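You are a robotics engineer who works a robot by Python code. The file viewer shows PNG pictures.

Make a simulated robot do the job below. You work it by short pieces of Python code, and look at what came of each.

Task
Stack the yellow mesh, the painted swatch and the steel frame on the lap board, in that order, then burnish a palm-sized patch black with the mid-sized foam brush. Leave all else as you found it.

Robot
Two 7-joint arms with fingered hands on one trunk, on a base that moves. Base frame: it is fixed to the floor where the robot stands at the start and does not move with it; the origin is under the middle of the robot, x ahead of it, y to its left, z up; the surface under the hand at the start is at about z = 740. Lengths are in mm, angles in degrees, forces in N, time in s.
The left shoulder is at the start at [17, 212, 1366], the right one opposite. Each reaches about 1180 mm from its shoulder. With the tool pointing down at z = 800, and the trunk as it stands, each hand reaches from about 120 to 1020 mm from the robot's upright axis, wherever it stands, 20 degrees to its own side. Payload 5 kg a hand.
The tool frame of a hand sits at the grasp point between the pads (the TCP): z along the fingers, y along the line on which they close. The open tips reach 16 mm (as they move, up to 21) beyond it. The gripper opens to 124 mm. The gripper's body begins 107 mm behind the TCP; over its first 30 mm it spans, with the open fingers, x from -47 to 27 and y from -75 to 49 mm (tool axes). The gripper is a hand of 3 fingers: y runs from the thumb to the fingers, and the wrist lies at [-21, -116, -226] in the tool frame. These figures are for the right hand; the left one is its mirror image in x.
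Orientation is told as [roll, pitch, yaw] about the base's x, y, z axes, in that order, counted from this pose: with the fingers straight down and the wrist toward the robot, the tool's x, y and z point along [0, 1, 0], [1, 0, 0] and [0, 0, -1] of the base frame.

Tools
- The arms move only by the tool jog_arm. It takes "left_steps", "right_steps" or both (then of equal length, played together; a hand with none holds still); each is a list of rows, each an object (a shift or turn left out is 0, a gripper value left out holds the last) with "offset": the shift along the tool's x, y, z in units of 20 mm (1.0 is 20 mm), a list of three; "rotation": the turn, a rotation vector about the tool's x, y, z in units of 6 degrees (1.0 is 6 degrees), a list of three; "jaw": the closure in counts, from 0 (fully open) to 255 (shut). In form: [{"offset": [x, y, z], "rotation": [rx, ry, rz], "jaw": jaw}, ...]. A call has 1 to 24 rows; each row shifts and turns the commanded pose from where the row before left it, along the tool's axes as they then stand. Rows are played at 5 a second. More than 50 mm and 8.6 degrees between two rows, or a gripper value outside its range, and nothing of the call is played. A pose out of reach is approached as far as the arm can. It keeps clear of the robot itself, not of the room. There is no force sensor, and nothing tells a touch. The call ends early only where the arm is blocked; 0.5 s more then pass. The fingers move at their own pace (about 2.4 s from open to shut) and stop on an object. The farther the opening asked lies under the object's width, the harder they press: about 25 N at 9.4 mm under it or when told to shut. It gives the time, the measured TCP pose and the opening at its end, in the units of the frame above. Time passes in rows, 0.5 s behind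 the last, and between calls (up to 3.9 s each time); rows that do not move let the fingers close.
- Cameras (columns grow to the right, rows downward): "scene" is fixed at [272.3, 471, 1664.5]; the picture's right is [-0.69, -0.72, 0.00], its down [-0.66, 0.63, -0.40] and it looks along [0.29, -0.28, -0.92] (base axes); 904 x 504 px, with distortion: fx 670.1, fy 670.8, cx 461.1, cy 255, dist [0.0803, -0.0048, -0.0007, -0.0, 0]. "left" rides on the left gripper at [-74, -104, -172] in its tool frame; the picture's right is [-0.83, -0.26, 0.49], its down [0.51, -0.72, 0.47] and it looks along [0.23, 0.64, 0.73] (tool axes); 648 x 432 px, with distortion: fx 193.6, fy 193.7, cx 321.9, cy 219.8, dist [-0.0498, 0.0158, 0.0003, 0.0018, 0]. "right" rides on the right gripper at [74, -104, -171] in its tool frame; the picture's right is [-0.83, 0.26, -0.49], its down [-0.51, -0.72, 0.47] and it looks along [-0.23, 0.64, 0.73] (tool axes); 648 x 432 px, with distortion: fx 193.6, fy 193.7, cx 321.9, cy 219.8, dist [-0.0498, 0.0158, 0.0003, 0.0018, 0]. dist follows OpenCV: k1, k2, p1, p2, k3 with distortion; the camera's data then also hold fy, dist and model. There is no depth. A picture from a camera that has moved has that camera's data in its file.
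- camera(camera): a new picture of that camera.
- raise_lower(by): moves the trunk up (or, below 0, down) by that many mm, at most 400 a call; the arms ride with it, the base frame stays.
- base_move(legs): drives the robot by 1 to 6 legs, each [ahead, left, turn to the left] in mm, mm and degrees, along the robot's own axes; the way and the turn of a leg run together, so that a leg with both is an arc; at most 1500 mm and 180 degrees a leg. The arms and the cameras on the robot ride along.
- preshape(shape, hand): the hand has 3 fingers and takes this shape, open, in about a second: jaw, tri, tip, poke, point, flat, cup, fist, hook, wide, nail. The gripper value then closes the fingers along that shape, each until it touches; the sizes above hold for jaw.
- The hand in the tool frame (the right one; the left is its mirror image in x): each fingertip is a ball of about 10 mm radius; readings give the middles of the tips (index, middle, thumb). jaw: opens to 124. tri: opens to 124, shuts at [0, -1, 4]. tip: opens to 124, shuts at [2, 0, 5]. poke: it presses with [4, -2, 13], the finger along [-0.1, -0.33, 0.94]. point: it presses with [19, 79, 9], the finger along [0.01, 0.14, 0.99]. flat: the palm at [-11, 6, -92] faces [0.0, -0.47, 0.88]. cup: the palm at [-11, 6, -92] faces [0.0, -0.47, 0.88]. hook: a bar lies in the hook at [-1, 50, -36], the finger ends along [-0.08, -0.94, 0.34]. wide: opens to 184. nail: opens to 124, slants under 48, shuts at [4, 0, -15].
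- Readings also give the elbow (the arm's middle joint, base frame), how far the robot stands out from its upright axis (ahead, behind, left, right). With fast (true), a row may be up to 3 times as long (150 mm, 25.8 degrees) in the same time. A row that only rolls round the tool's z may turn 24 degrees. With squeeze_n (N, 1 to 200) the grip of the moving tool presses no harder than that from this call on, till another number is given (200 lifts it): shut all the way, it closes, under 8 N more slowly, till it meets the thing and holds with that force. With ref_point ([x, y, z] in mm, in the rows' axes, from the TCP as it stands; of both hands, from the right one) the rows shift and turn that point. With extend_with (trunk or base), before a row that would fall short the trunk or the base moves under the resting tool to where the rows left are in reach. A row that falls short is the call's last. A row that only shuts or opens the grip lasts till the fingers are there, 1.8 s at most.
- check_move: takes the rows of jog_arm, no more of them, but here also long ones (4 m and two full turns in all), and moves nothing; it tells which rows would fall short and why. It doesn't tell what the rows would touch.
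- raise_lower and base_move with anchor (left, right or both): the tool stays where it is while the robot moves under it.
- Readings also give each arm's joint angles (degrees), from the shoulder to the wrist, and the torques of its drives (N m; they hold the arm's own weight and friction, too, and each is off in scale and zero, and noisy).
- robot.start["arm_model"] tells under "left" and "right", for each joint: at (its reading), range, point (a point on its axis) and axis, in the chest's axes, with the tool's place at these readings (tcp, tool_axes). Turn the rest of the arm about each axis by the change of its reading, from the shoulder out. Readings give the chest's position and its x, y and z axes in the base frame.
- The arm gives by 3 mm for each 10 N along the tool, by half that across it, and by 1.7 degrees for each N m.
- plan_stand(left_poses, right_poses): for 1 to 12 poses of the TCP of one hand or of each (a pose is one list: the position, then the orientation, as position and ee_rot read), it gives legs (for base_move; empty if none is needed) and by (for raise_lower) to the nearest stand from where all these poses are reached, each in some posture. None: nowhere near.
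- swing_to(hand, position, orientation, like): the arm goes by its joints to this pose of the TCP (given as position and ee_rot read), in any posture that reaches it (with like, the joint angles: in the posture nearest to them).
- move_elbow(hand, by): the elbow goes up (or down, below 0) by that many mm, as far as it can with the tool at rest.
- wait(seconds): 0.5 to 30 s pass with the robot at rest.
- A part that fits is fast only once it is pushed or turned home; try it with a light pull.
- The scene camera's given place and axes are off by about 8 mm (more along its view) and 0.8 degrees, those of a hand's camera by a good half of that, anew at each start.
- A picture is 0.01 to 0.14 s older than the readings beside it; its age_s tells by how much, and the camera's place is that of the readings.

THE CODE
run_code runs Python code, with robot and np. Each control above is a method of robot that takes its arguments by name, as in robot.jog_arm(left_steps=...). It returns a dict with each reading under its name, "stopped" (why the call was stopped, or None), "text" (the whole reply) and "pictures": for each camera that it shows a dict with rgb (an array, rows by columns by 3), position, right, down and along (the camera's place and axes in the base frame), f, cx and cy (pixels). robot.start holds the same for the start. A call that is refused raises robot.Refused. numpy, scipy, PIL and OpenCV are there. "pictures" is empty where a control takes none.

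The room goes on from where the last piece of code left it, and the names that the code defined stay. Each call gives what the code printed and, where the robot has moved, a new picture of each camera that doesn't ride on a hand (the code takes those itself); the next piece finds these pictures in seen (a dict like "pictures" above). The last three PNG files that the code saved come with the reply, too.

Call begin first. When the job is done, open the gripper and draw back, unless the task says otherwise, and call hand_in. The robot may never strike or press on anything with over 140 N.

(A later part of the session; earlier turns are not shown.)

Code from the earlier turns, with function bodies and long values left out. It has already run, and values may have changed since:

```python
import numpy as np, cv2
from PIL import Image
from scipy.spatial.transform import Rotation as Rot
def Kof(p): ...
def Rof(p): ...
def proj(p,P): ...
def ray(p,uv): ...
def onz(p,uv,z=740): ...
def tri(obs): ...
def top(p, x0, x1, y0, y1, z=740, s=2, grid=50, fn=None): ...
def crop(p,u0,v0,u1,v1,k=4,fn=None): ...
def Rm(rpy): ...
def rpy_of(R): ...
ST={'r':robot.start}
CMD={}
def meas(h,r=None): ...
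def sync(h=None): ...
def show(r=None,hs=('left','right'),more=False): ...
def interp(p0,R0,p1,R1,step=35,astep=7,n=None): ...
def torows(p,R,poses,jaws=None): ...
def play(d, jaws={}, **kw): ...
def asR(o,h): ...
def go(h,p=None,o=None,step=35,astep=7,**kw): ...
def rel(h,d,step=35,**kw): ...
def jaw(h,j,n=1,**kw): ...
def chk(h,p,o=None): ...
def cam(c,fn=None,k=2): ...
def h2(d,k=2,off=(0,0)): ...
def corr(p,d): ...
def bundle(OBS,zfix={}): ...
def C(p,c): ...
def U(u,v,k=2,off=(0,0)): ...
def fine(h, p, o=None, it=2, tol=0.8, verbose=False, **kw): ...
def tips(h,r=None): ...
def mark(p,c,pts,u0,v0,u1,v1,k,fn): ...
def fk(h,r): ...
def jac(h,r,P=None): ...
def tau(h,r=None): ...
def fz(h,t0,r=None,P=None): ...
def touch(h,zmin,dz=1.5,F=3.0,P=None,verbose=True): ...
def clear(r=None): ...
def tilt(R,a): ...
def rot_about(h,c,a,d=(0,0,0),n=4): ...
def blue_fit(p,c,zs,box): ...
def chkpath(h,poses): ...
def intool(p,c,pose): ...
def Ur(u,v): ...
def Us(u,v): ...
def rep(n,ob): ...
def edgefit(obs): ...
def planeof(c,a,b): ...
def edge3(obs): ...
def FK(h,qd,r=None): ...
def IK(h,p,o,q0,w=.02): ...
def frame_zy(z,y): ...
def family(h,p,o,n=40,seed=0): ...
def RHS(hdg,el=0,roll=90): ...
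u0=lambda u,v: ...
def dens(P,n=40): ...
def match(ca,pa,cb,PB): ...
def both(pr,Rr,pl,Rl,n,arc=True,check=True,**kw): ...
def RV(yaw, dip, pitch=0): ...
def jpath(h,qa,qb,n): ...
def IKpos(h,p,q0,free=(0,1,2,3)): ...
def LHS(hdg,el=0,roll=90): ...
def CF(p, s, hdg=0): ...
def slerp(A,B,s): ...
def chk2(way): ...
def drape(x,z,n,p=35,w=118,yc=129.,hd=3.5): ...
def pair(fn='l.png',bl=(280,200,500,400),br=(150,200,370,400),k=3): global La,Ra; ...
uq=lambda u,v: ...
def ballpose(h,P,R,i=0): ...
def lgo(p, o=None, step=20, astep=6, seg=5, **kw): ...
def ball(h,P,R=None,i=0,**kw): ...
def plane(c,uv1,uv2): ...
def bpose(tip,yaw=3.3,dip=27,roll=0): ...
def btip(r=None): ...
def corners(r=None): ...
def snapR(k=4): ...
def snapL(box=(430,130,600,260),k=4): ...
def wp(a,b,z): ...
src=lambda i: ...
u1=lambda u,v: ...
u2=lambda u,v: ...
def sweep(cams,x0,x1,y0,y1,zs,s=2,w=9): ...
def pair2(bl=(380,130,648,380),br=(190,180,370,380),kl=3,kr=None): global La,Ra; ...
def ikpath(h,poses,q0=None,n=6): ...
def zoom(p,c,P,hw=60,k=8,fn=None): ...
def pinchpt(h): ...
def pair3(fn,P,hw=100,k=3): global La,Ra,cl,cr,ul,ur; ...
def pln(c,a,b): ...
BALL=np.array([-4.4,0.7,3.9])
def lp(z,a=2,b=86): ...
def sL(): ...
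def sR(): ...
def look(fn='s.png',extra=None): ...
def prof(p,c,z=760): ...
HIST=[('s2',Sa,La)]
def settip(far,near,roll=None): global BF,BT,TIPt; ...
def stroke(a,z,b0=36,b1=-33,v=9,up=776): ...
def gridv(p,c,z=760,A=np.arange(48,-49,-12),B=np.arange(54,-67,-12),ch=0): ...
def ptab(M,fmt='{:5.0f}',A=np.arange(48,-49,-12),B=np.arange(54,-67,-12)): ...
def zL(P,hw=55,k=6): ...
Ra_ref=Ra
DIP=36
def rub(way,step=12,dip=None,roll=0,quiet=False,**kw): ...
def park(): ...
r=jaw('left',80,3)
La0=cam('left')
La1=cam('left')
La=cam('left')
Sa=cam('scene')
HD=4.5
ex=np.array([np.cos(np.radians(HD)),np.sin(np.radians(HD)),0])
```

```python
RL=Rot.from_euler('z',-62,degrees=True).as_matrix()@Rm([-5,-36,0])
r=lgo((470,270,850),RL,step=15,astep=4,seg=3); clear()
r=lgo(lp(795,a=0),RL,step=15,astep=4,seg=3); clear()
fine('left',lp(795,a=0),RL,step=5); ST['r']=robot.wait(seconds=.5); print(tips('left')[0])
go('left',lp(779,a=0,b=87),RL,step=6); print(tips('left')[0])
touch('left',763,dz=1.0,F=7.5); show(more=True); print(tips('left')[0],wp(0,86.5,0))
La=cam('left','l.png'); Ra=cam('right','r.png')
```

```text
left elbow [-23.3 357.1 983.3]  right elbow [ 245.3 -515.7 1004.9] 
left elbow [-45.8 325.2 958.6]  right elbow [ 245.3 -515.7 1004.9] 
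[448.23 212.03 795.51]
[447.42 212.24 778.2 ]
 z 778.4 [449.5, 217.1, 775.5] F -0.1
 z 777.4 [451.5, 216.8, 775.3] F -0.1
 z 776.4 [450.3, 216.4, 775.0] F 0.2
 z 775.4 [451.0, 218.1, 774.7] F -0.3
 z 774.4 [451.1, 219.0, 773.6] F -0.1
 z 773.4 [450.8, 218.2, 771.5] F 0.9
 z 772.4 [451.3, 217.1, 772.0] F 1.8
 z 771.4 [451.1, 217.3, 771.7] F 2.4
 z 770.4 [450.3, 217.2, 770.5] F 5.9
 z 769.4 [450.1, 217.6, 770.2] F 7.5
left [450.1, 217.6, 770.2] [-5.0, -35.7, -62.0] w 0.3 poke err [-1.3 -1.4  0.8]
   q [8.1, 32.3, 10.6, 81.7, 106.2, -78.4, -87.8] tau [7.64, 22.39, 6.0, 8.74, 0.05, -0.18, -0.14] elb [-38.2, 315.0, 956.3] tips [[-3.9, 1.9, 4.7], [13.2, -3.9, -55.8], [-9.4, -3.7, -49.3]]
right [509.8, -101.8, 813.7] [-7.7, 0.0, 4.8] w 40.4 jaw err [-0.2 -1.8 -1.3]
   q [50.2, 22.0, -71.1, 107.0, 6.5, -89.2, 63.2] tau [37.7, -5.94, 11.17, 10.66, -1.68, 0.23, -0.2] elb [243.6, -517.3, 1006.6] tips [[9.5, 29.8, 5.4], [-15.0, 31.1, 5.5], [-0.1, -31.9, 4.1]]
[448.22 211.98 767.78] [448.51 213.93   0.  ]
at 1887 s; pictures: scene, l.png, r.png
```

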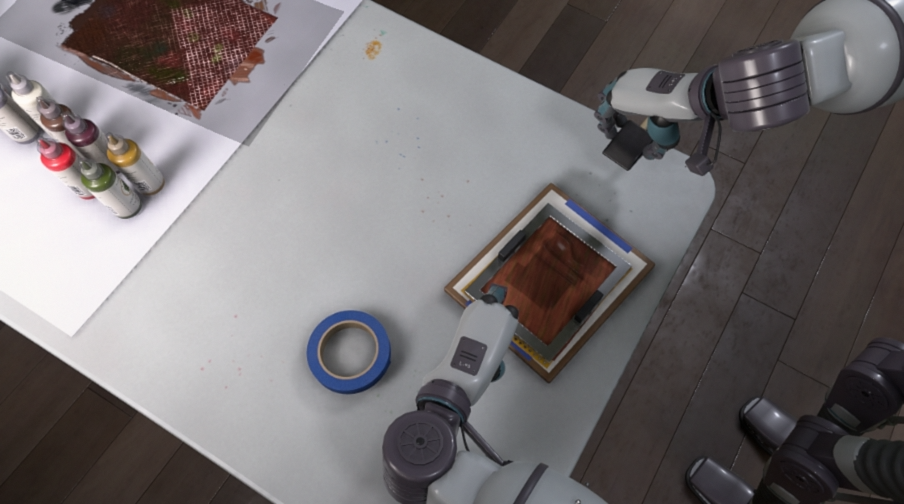

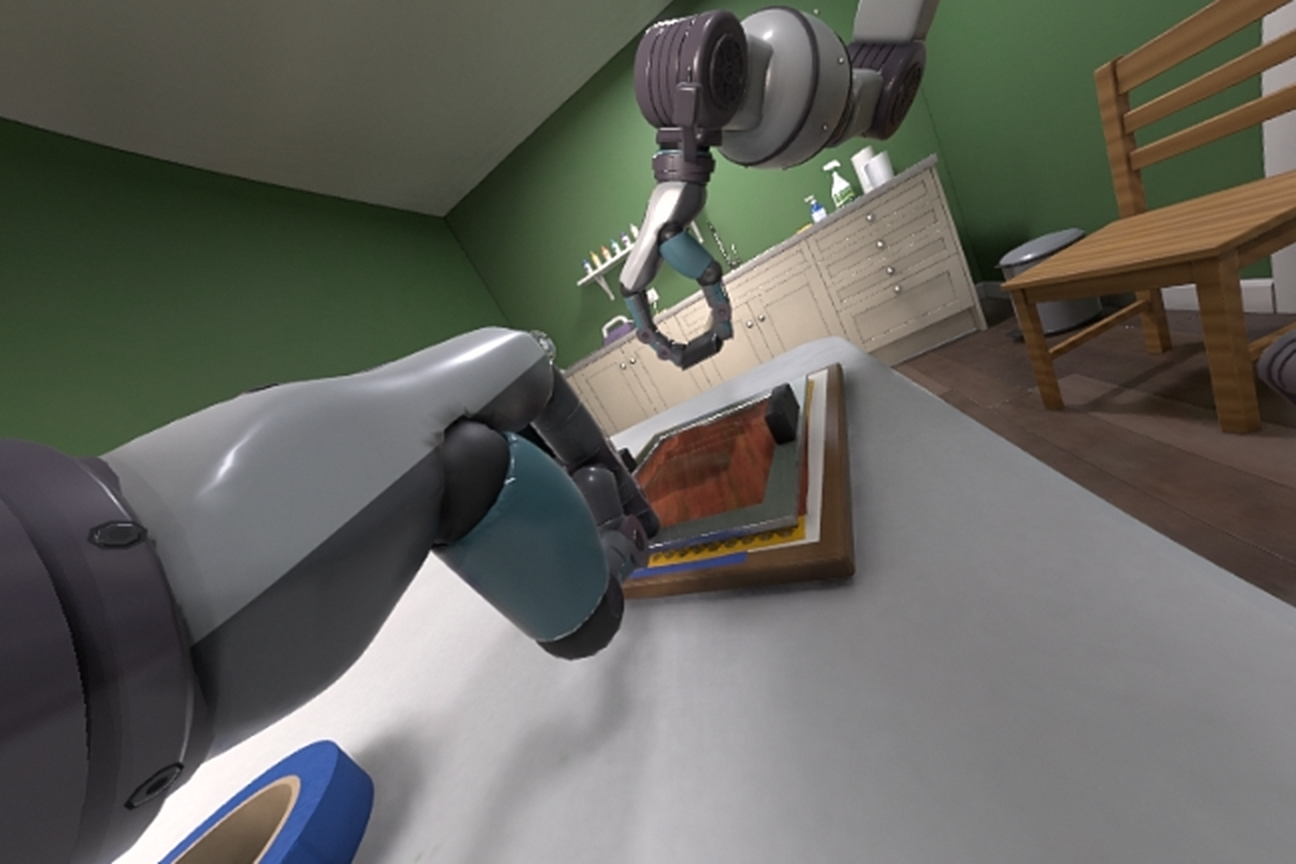

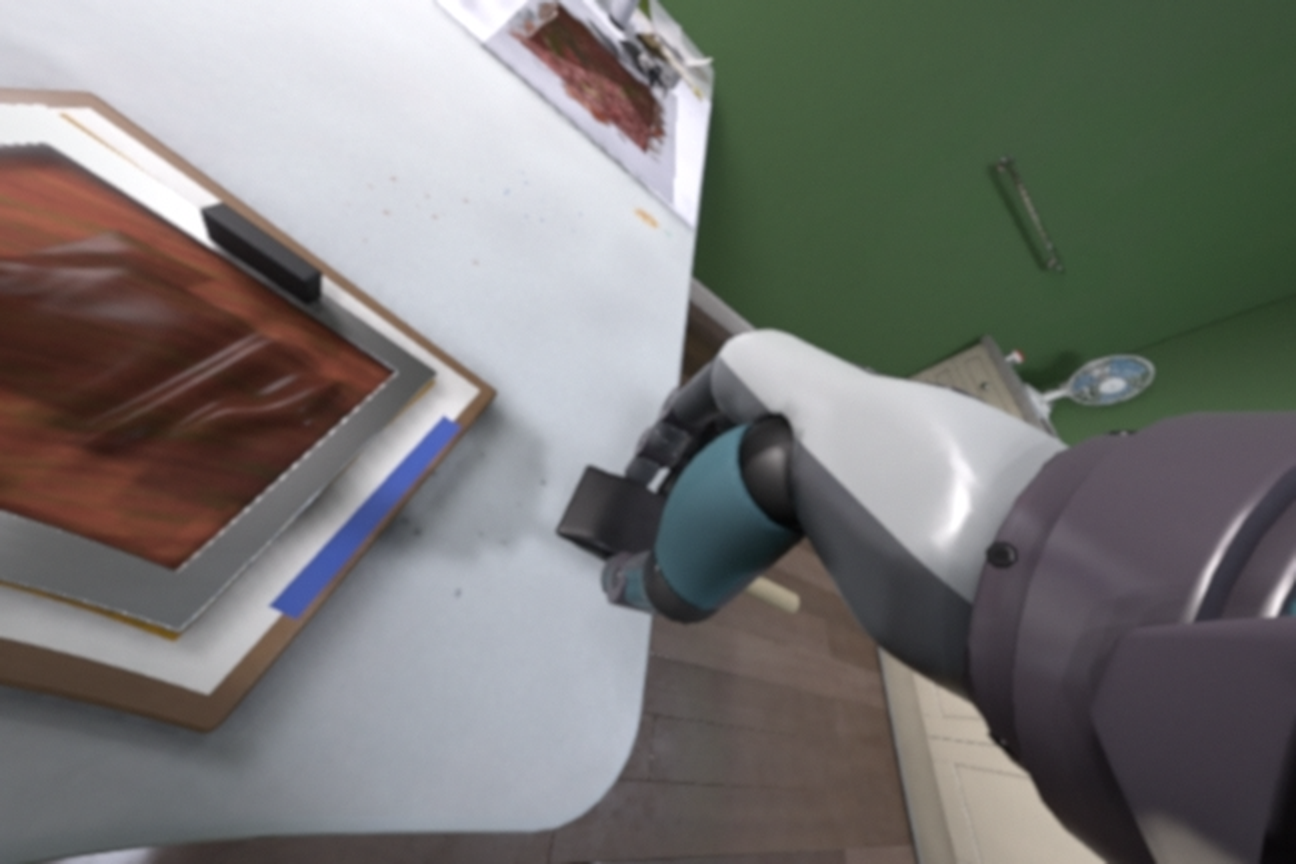

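```python
def park(): return rub([(0,-125,805,20)],quiet=True)
rub([(0,-150,815,15)],dip=22,quiet=True); park(); Sa,La=look(); HIST.append(('n0',Sa,La))
def sL(): return np.array(crop(cam('left'),300,150,430,290,5))
def sR(): return np.array(crop(cam('right'),200,170,420,330,3))
rub([(0,-40,790,20),(0,38,778,15)]); i0=sL(); j0=sR()
rub([(0,38,768,4)],quiet=True); rub([(0,38,767,4)],quiet=True); t0=tau('right'); rub([(0,38,766,4)],quiet=True); t0=(t0+tau('right'))/2
for z in np.arange(765,754,-1.2):
    rub([(0,38,z,4)],quiet=True); f=fz('right',t0,P=btip()); print(round(z,1),btip().round(1),round(f,1))
    if f>2.5: break
i1=sL(); j1=sR()
Image.fromarray(np.hstack([i0,i1])).save('l.png'); Image.fromarray(np.hstack([j0,j1])).save('r.png')
```

```text
1892.3 11 rows tip [451.5 164.7 778.4] 40.5 [[9.5, 29.8, 5.4], [-15.0, 31.1, 5.5], [0.4, -33.1, 3.6]] L [450.6, 217.7, 770.4]
765.0 [452.2 164.5 763.6] -0.6
763.8 [452.5 165.  762.9] -1.6
762.6 [452.3 166.5 761.9] -0.4
761.4 [451.8 165.5 760.3] 1.7
760.2 [451.3 165.6 760.2] 3.4
at 1898 s; pictures: scene, s.png, l.png, r.png
```

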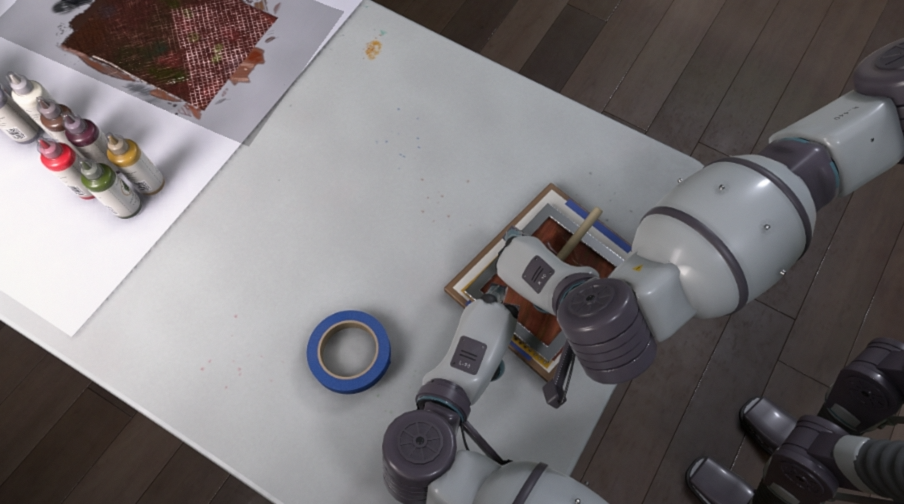

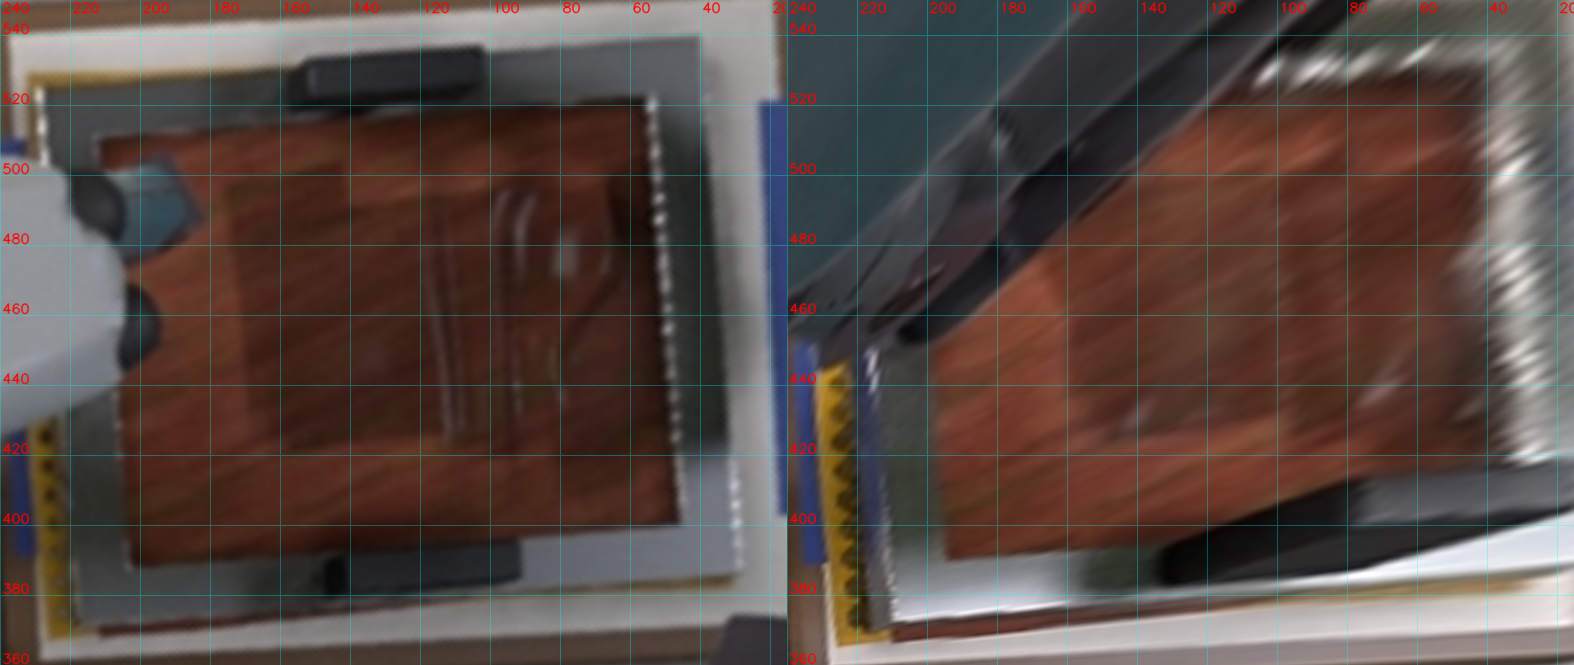

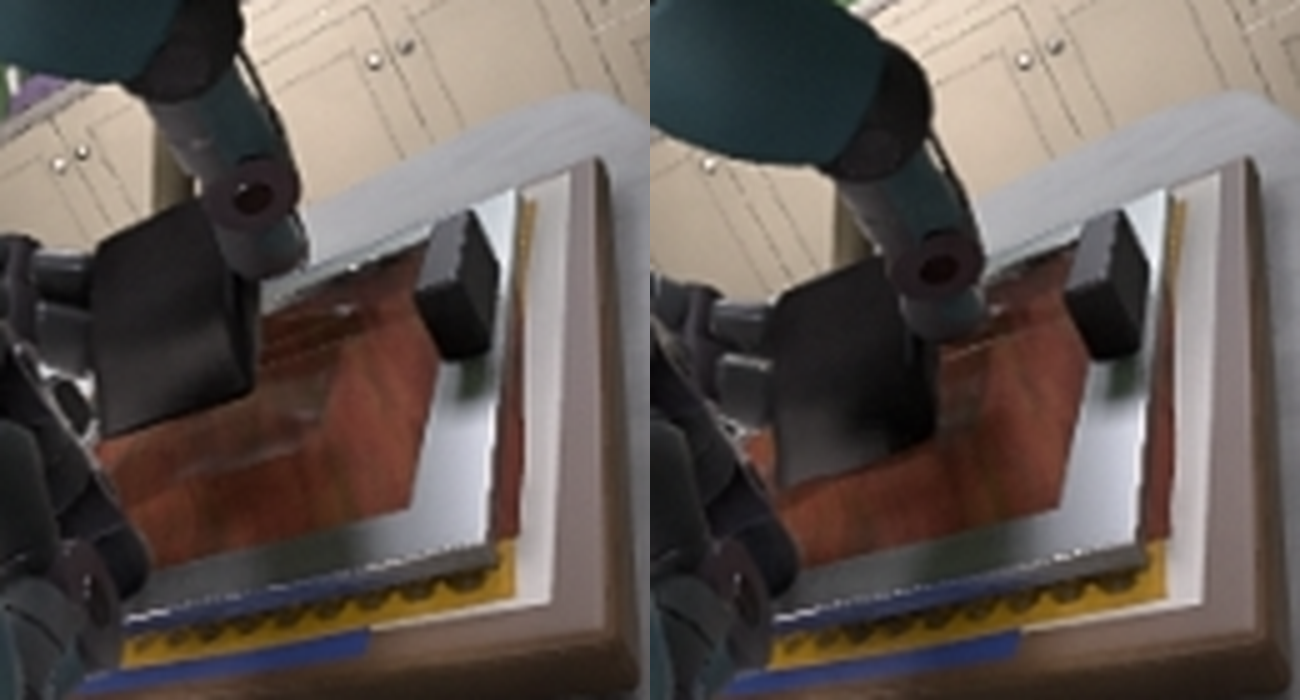

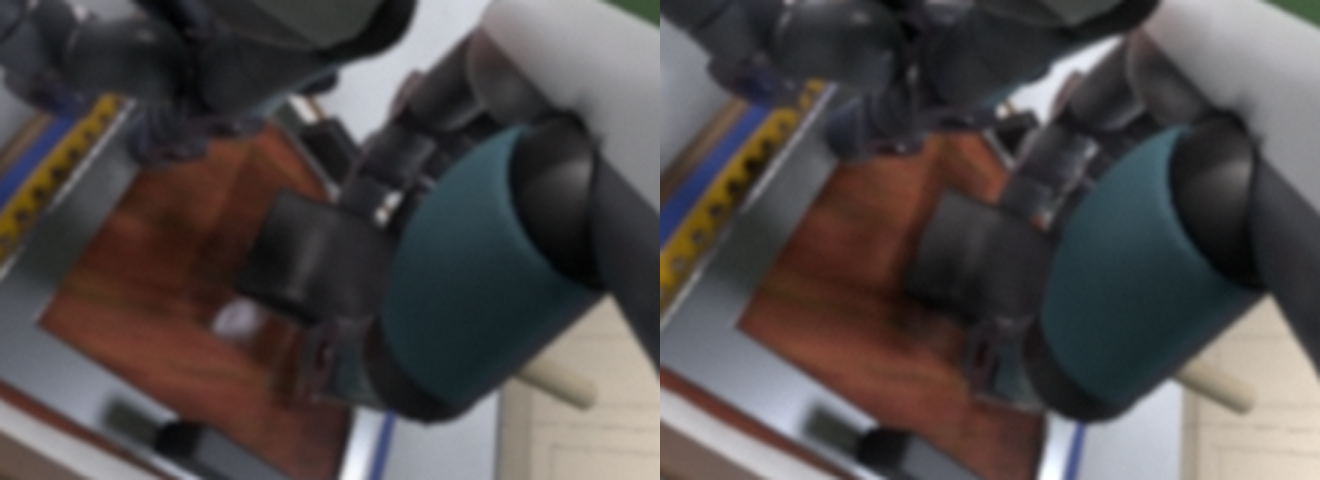

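```python
def hend(pr=None):
    pr=pr or cam('right'); return np.array(crop(pr,365,275,415,320,5))
def sF(): return np.array(crop(cam('right'),265,220,345,290,4))
H=[hend(Ra_ref),hend()]; I=[]
for b in (14,-10,-32):
    rub([(0,b,760.6,8)]); H.append(hend()); I.append(sL())
rub([(0,-38,780,8)]); park(); H.append(hend())
Image.fromarray(np.hstack(H)).save('r.png'); Image.fromarray(np.hstack(I)).resize((1560,560),Image.LANCZOS).save('l.png')
Sa,La=look(); HIST.append(('n1',Sa,La)); ptab(gridv(Sa,'scene')); ptab(gridv(Sa,'scene')/gridv(HIST[-2][1],'scene'),'{:5.2f}')
```

```text
1898.7 4 rows tip [455.  142.3 759.6] 40.2 [[9.5, 29.8, 5.4], [-15.5, 31.2, 5.1], [0.9, -32.9, 3.5]] L [450.7, 217.2, 770.5]
1899.8 3 rows tip [455.1 119.  760.5] 40.2 [[9.5, 29.8, 5.4], [-15.5, 31.2, 5.1], [0.9, -32.9, 3.5]] L [450.6, 217.5, 770.4]
1900.9 3 rows tip [456.6  95.7 759.6] 40.2 [[9.5, 29.8, 5.4], [-15.5, 31.2, 5.1], [0.9, -32.9, 3.5]] L [450.6, 217.6, 770.4]
1902.0 3 rows tip [457.9  88.3 779.5] 40.4 [[8.1, 30.2, 4.7], [-14.8, 29.8, 4.7], [0.9, -32.9, 3.5]] L [450.6, 217.5, 770.4]
         54   42   30   18    6   -6  -18  -30  -42  -54  -66
   48    92   90   85   74   87   80   72   81   66   71   67
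   36    71   79   67   64   77   80   71   69   63   74   50
   24    96   77   68   70   75   69   69   71   59   68   38
   12    98   84   70   68   65   66   59   57   54   71   48
    0    89   73   59   66   64   62   59   63   66   57   61
  -12    84   74   59   64   59   58   61   63   66   64   60
  -24    85   81   56   56   55   59   57   56   64   62   58
  -36    75   77   79   86   88   90   72   60   68   54   50
  -48    67   75   73   75   77   76   70   69   73   62   75
         54   42   30   18    6   -6  -18  -30  -42  -54  -66
   48  1.02 1.00 1.00 0.99 1.00 0.99 1.03 1.00 1.05 1.01 0.99
   36  1.01 1.00 0.99 1.00 1.00 1.00 1.03 1.00 1.07 1.01 1.01
   24  1.00 0.99 0.99 1.00 0.99 0.99 1.03 1.04 0.99 1.00 1.03
   12  0.99 0.97 1.00 0.99 1.01 1.01 1.01 1.00 1.00 1.04 1.03
    0  0.96 0.94 1.00 1.00 0.99 1.03 1.02 1.00 1.00 1.00 1.03
  -12  0.98 0.97 1.03 1.02 0.98 1.02 1.00 1.00 1.01 1.04 1.03
  -24  0.98 1.00 1.01 1.00 0.98 1.02 0.96 1.01 1.00 1.00 1.05
  -36  0.99 0.98 0.98 1.00 0.99 1.00 1.00 1.00 1.00 1.02 1.01
  -48  1.00 0.99 0.99 1.00 1.01 1.00 0.99 0.99 1.00 0.99 0.99
at 1904 s; pictures: scene, r.png, l.png, s.png
```

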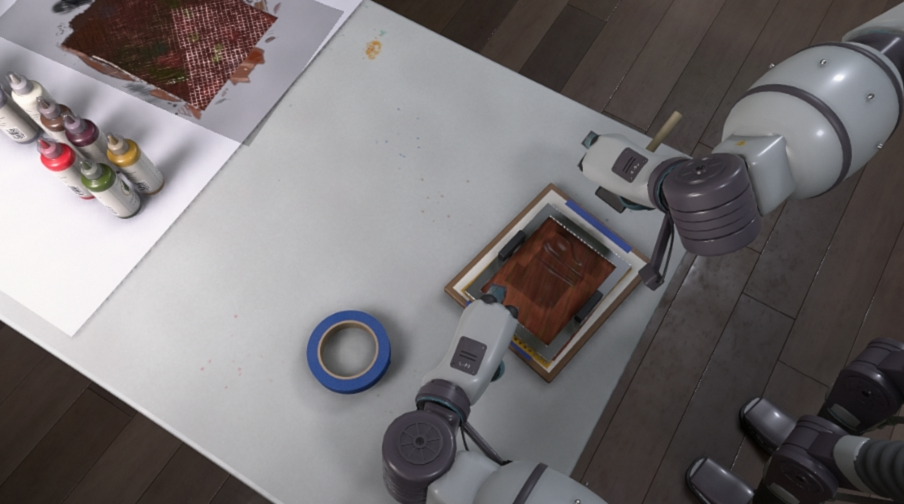

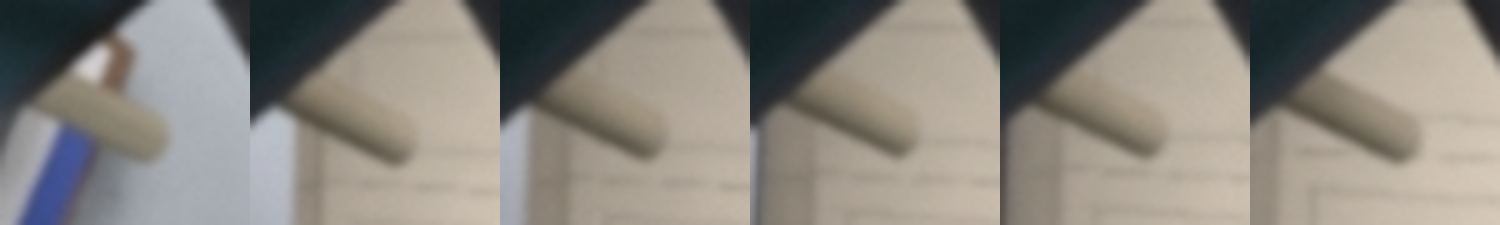

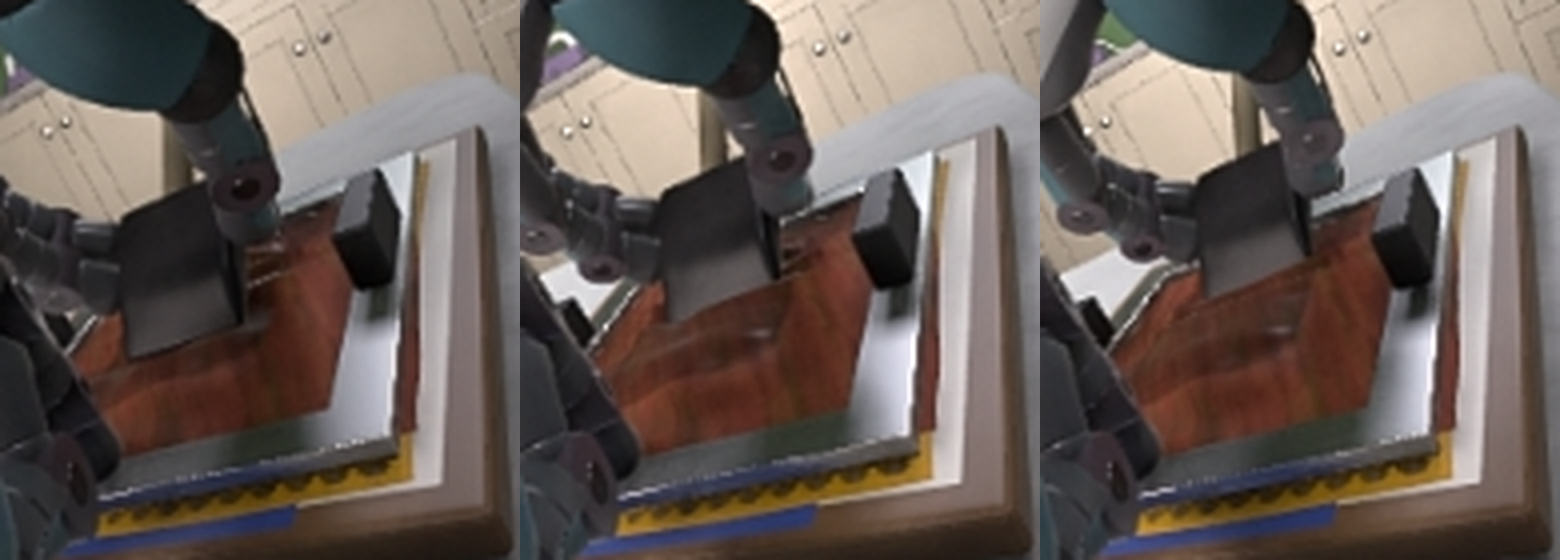

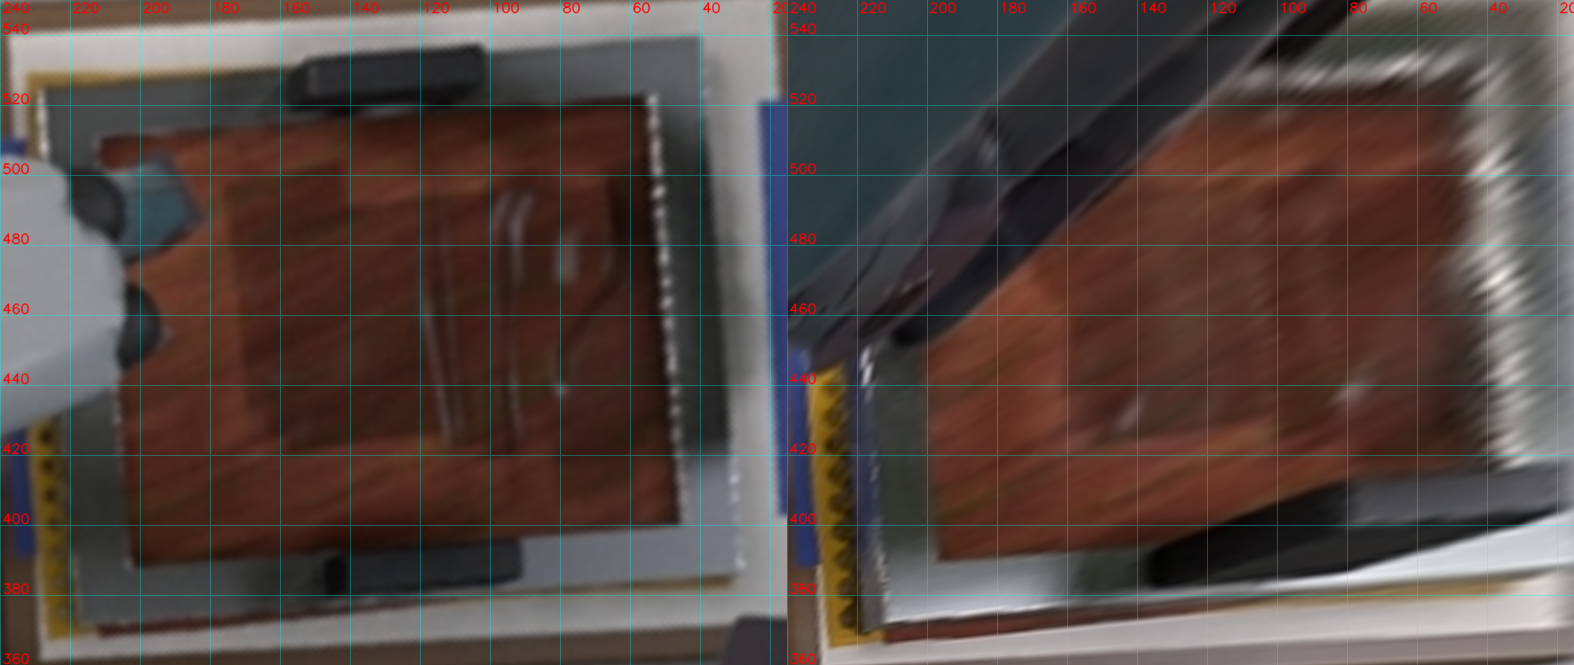

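```python
def stroke(a,z,b0=38,b1=-32,v=9,up=778):
    return [(a,b0+3,up,22),(a,b0+1,z+5,7),(a,b0,z,2.6),(a,b1,z,v),(a,b1-5,up,9)]
rub([(-15,-40,790,20)]+stroke(-15,760.6)[:3]); i0=sL()
rub([(-15,3,760.6,9)]); i1=sL(); rub(stroke(-15,760.6)[3:]); park()
Image.fromarray(np.hstack([i0,i1])).save('l.png')
Sa,La=look(); HIST.append(('n2',Sa,La)); ptab(gridv(Sa,'scene')); ptab(gridv(Sa,'scene')/gridv(HIST[-2][1],'scene'),'{:5.2f}')
```

```text
1906.6 13 rows tip [437.9 164.4 761.4] 40.4 [[8.1, 30.2, 4.7], [-14.4, 31.2, 5.1], [0.9, -32.9, 3.5]] L [450.9, 217.0, 771.2]
1907.9 4 rows tip [438.3 129.7 760. ] 40.4 [[8.1, 30.2, 4.7], [-14.4, 31.2, 5.1], [0.9, -32.9, 3.5]] L [450.9, 217.0, 771.0]
1910.4 7 rows tip [443.7  89.5 778.3] 40.4 [[8.1, 30.2, 4.7], [-14.4, 31.2, 5.1], [0.9, -32.9, 3.5]] L [450.7, 217.2, 771.2]
         54   42   30   18    6   -6  -18  -30  -42  -54  -66
   48    90   90   85   73   85   80   71   80   65   71   67
   36    70   79   67   64   77   80   70   68   61   73   50
   24    97   77   68   70   76   69   67   70   59   72   36
   12    99   85   70   68   64   66   58   58   54   74   44
    0    90   74   60   66   64   60   59   65   66   58   57
  -12    86   74   58   64   59   59   63   71   66   61   56
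  -24    85   79   53   56   55   59   60   62   64   60   53
  -36    75   72   60   68   73   74   63   60   62   52   49
  -48    67   75   73   73   76   74   70   68   70   61   75
         54   42   30   18    6   -6  -18  -30  -42  -54  -66
   48  0.98 1.00 1.00 0.99 0.98 0.99 0.98 0.99 0.98 1.00 1.00
   36  0.99 0.99 0.99 1.00 1.00 0.99 0.98 0.99 0.98 0.99 1.00
   24  1.01 1.00 1.00 1.00 1.01 1.01 0.97 0.99 1.00 1.05 0.93
   12  1.01 1.01 1.00 1.00 0.99 1.00 0.99 1.02 1.00 1.04 0.93
    0  1.01 1.01 1.01 0.99 1.00 0.98 0.99 1.04 1.01 1.01 0.94
  -12  1.02 0.99 0.97 1.00 1.00 1.03 1.03 1.13 1.00 0.96 0.93
  -24  1.00 0.97 0.94 1.00 1.00 1.00 1.05 1.09 0.99 0.97 0.92
  -36  1.01 0.94 0.77 0.79 0.84 0.83 0.88 0.99 0.91 0.95 0.98
  -48  0.99 1.00 0.99 0.98 0.98 0.98 1.00 0.98 0.96 0.97 1.00
at 1912 s; pictures: scene, l.png, s.png
```

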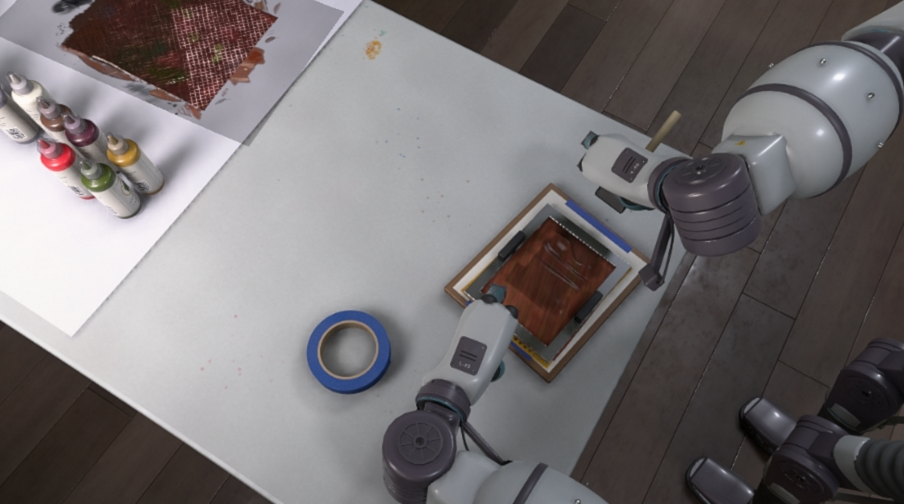

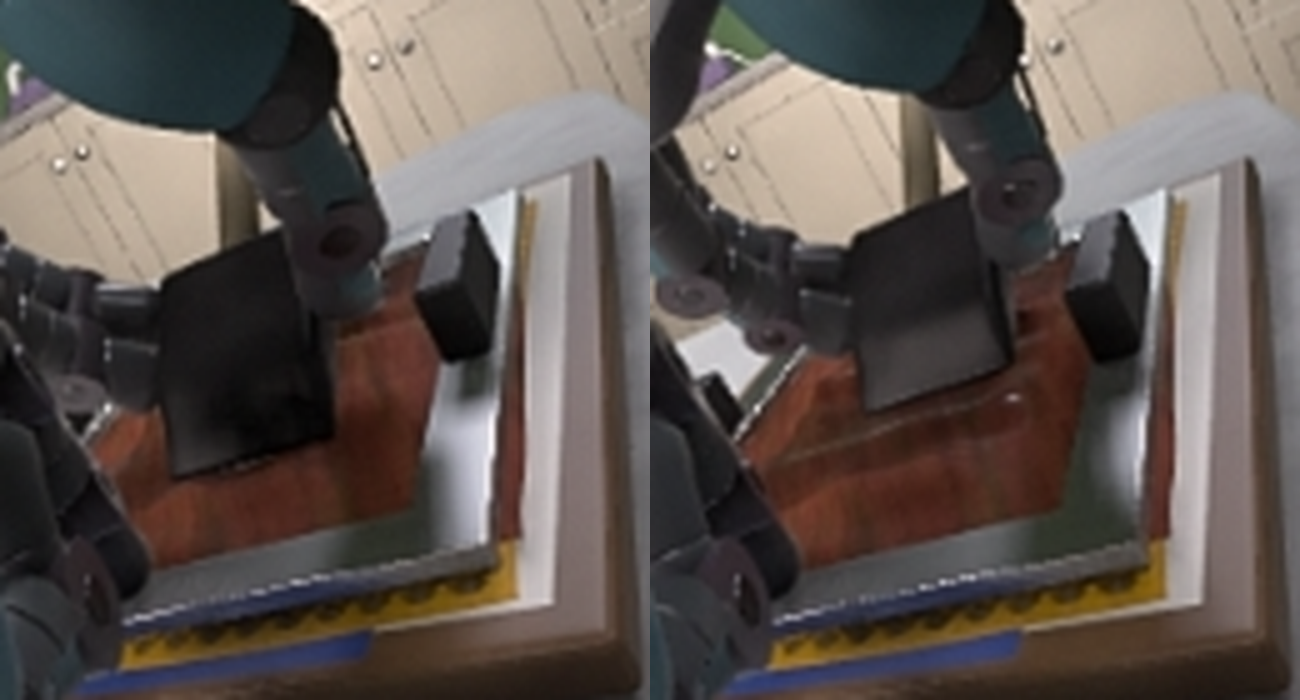

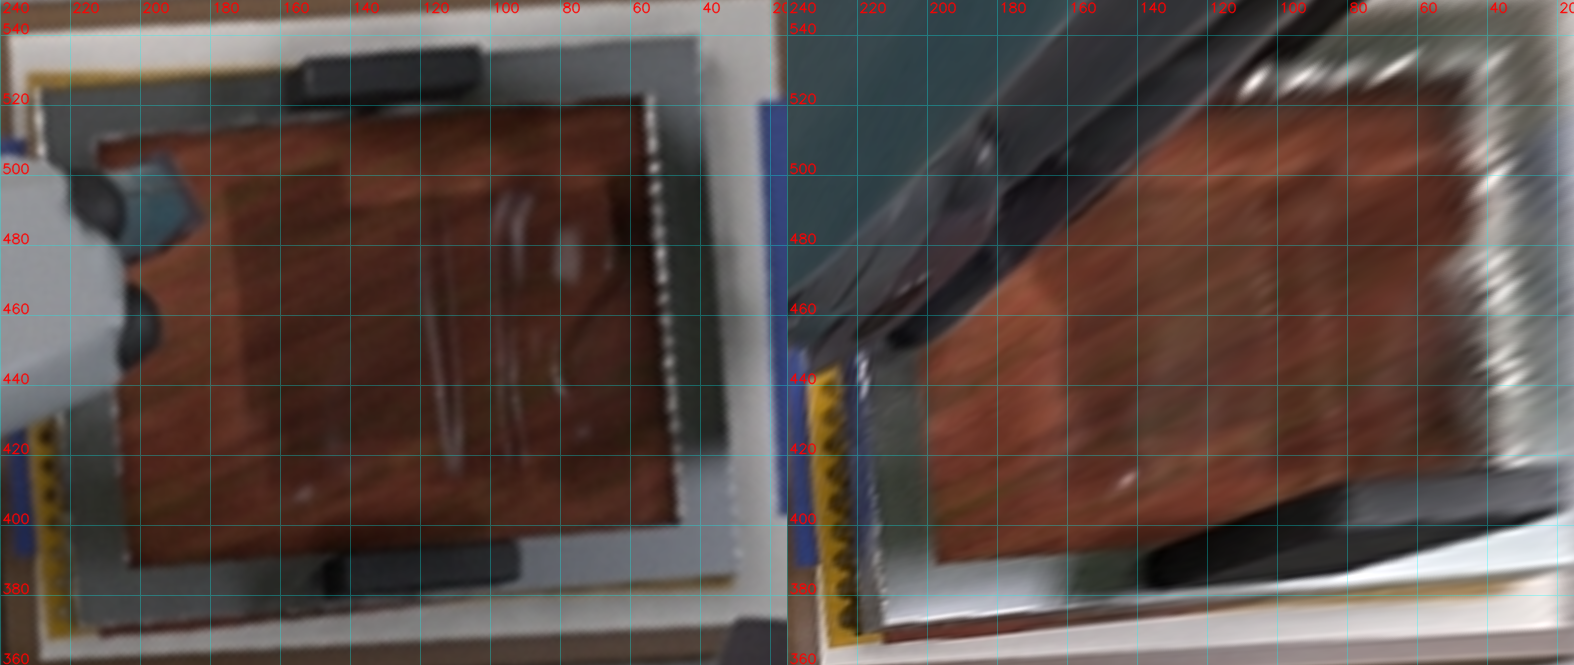

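```python
import time
def far():
    rub([(0,-120,800,25)],quiet=True); go('right',(510,-130,820),RV(5,8,0),step=25,astep=6)
def back(): rub([(0,-120,800,25)],quiet=True)
def shot(n=3):
    ims=[cam('scene') for _ in range(n)]; p=dict(ims[0]); p['rgb']=np.mean([i['rgb'].astype(np.float32) for i in ims],0); return p
def norm(p):
    # brightness of the white paper at the far side
    im=cv2.GaussianBlur(p['rgb'],(0,0),1.0); u=proj(C(p,'scene'),np.array([[600,y,741] for y in range(60,260,20)]+[[680,y,741] for y in range(60,260,20)],float)).astype(np.float32)
    return cv2.remap(im,u[None,:,0],u[None,:,1],cv2.INTER_LINEAR)[0].mean(0)
def meas_(tag):
    p=shot(); nb=norm(p); G=gridv(p,'scene')*160/nb[0]; LOG.append((tag,ST['r']['clock'],G,p)); return G
LOG=[]
t_=time.time(); far(); G=meas_('a0'); ptab(G)
for k in range(3):
    back(); rub([(-15,-40,790,25)]+stroke(-15,760.4),quiet=True); far(); G=meas_(f'near{k+2}'); print(k,ST['r']['right_width'],G[6:9].round())
print(time.time()-t_,ST['r']['clock'])
p=dict(LOG[-1][3]); p['rgb']=p['rgb'].astype(np.uint8); top(C(p,'scene'),340,570,0,260,z=761,s=4,grid=20,fn='s.png');
```

```text
54   42   30   18    6   -6  -18  -30  -42  -54  -66
   48    97  100   93   82   97   88   75   83   71   81   80
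   36    72   86   72   70   82   80   67   66   59   79   61
   24   100   79   68   71   73   62   57   59   52   72   40
   12    97   83   68   65   60   57   49   49   50   73   42
    0    87   72   56   60   58   53   51   54   62   50   53
  -12    82   69   51   54   49   51   51   55   56   47   51
  -24    80   69   45   43   45   49   46   45   52   46   49
  -36    72   64   51   51   60   63   49   48   57   49   52
  -48    67   72   69   66   71   71   68   66   70   65   79
0 40.3 [[79. 66. 45. 43. 44. 49. 45. 44. 52. 47. 50.]
 [72. 61. 47. 46. 49. 54. 47. 47. 54. 51. 54.]
 [66. 71. 66. 65. 68. 70. 67. 64. 70. 68. 81.]]
1 40.3 [[80. 65. 46. 44. 44. 49. 46. 44. 52. 48. 50.]
 [72. 59. 45. 45. 47. 51. 46. 46. 54. 51. 53.]
 [67. 71. 63. 64. 68. 69. 66. 63. 68. 67. 80.]]
2 40.5 [[79. 63. 44. 43. 44. 49. 47. 45. 51. 48. 52.]
 [72. 55. 45. 44. 47. 50. 46. 48. 54. 51. 54.]
 [66. 69. 64. 62. 65. 66. 64. 64. 68. 66. 82.]]
139.70574975013733 1943.4
at 1943 s; pictures: scene, s.png
```

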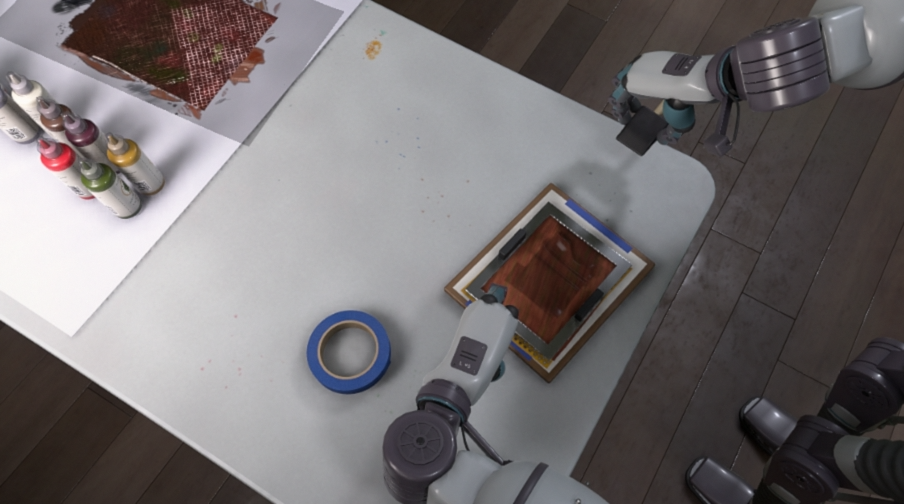

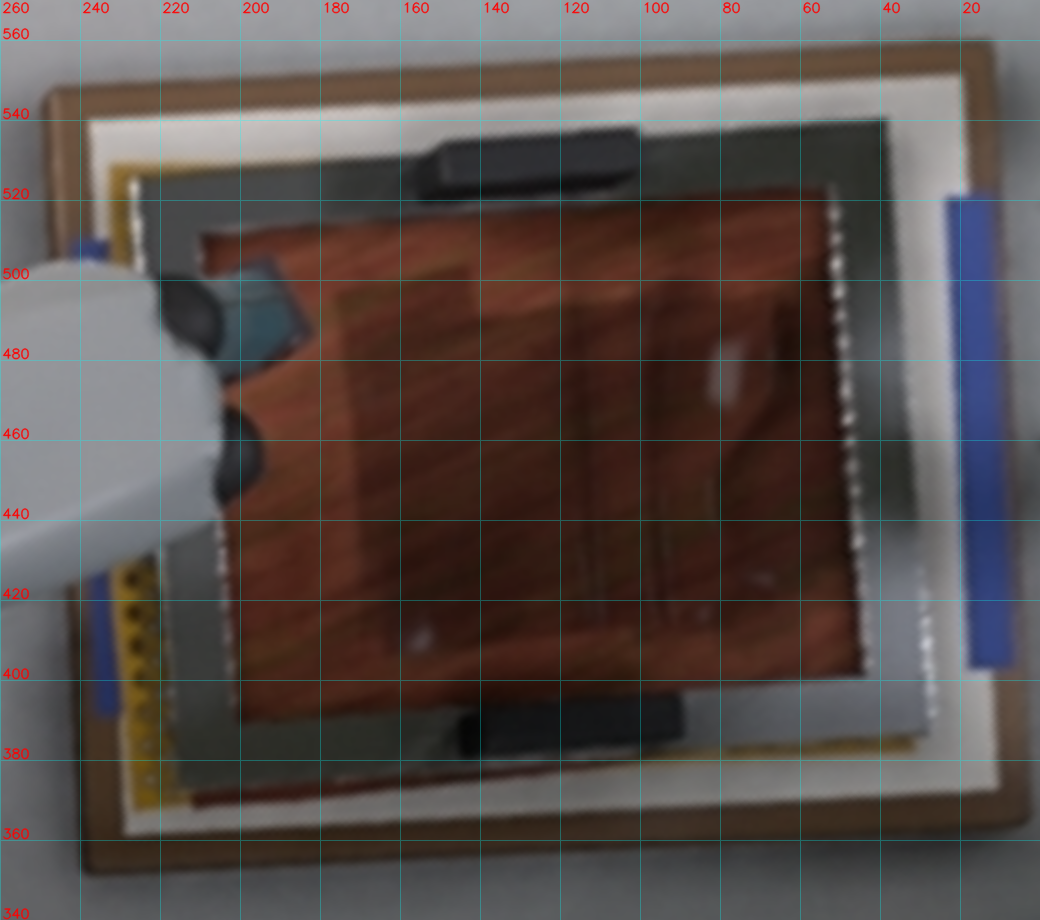

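```python
back(); rub([(0,-40,790,25),(0,39,778,22),(0,36,767,5)],quiet=True); rub([(0,36,766,4)],quiet=True); t0=tau('right'); rub([(0,36,765,4)],quiet=True); t0=(t0+tau('right'))/2
H=[hend(Ra_ref),hend()]
for z in (762,760.5,759.5,758.5):
    rub([(0,36,z,4)],quiet=True); f=fz('right',t0,P=btip()); print(round(z,1),btip().round(1),round(f,1),ST['r']['right_width'])
    if f>6.5: break
H.append(hend()); i0=sL()
rub([(0,18,z,5)]); H.append(hend()); i1=sL()
rub([(0,0,z+.5,5)]); H.append(hend()); i2=sL()
rub([(0,-6,780,8)],quiet=True); far(); H.append(hend()); G=meas_('firm'); ptab(G/LOG[-2][2],'{:5.2f}')
Image.fromarray(np.hstack(H)).save('r.png'); Image.fromarray(np.hstack([i0,i1,i2])).resize((1560,560),Image.LANCZOS).save('l.png')
p=dict(LOG[-1][3]); p['rgb']=p['rgb'].astype(np.uint8); top(C(p,'scene'),340,570,0,260,z=761,s=4,grid=20,fn='s.png');
```

```text
762 [453.  163.9 762.8] 1.3 40.5
760.5 [453.9 164.6 761.9] 0.4 40.5
759.5 [454.1 164.5 759.7] 1.6 40.5
758.5 [455.1 164.3 758. ] 4.9 40.5
1952.1 4 rows tip [454.3 148.4 759. ] 40.5 [[8.1, 30.2, 4.7], [-16.0, 31.2, 4.4], [0.3, -32.6, 3.8]] L [451.1, 217.2, 770.6]
1953.2 4 rows tip [453.8 129.3 759.5] 40.5 [[8.1, 30.2, 4.7], [-16.0, 31.2, 4.4], [0.3, -32.6, 3.8]] L [451.1, 217.2, 770.6]
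         54   42   30   18    6   -6  -18  -30  -42  -54  -66
   48  1.01 0.99 1.00 0.99 0.98 0.96 1.01 0.99 1.01 1.00 1.01
   36  1.03 0.98 0.98 0.96 0.99 1.00 1.07 1.00 1.03 1.01 1.02
   24  1.00 0.98 0.99 0.97 0.98 0.96 1.06 0.98 1.03 0.96 1.00
   12  1.00 0.98 0.99 0.98 0.98 0.92 1.07 0.99 1.03 0.94 1.02
    0  0.99 0.98 0.98 1.01 0.98 0.93 1.04 1.01 1.01 0.99 1.02
  -12  0.99 1.00 0.97 1.06 1.00 0.95 1.02 1.01 1.00 1.02 1.00
  -24  0.99 0.98 1.04 1.01 1.03 0.98 0.99 0.99 1.01 1.02 0.99
  -36  1.00 0.99 1.01 1.02 1.02 1.00 1.00 0.98 1.00 1.05 1.01
  -48  1.00 1.01 0.99 1.01 1.02 1.01 1.00 0.98 1.00 1.01 1.01
at 1958 s; pictures: scene, r.png, l.png, s.png
```

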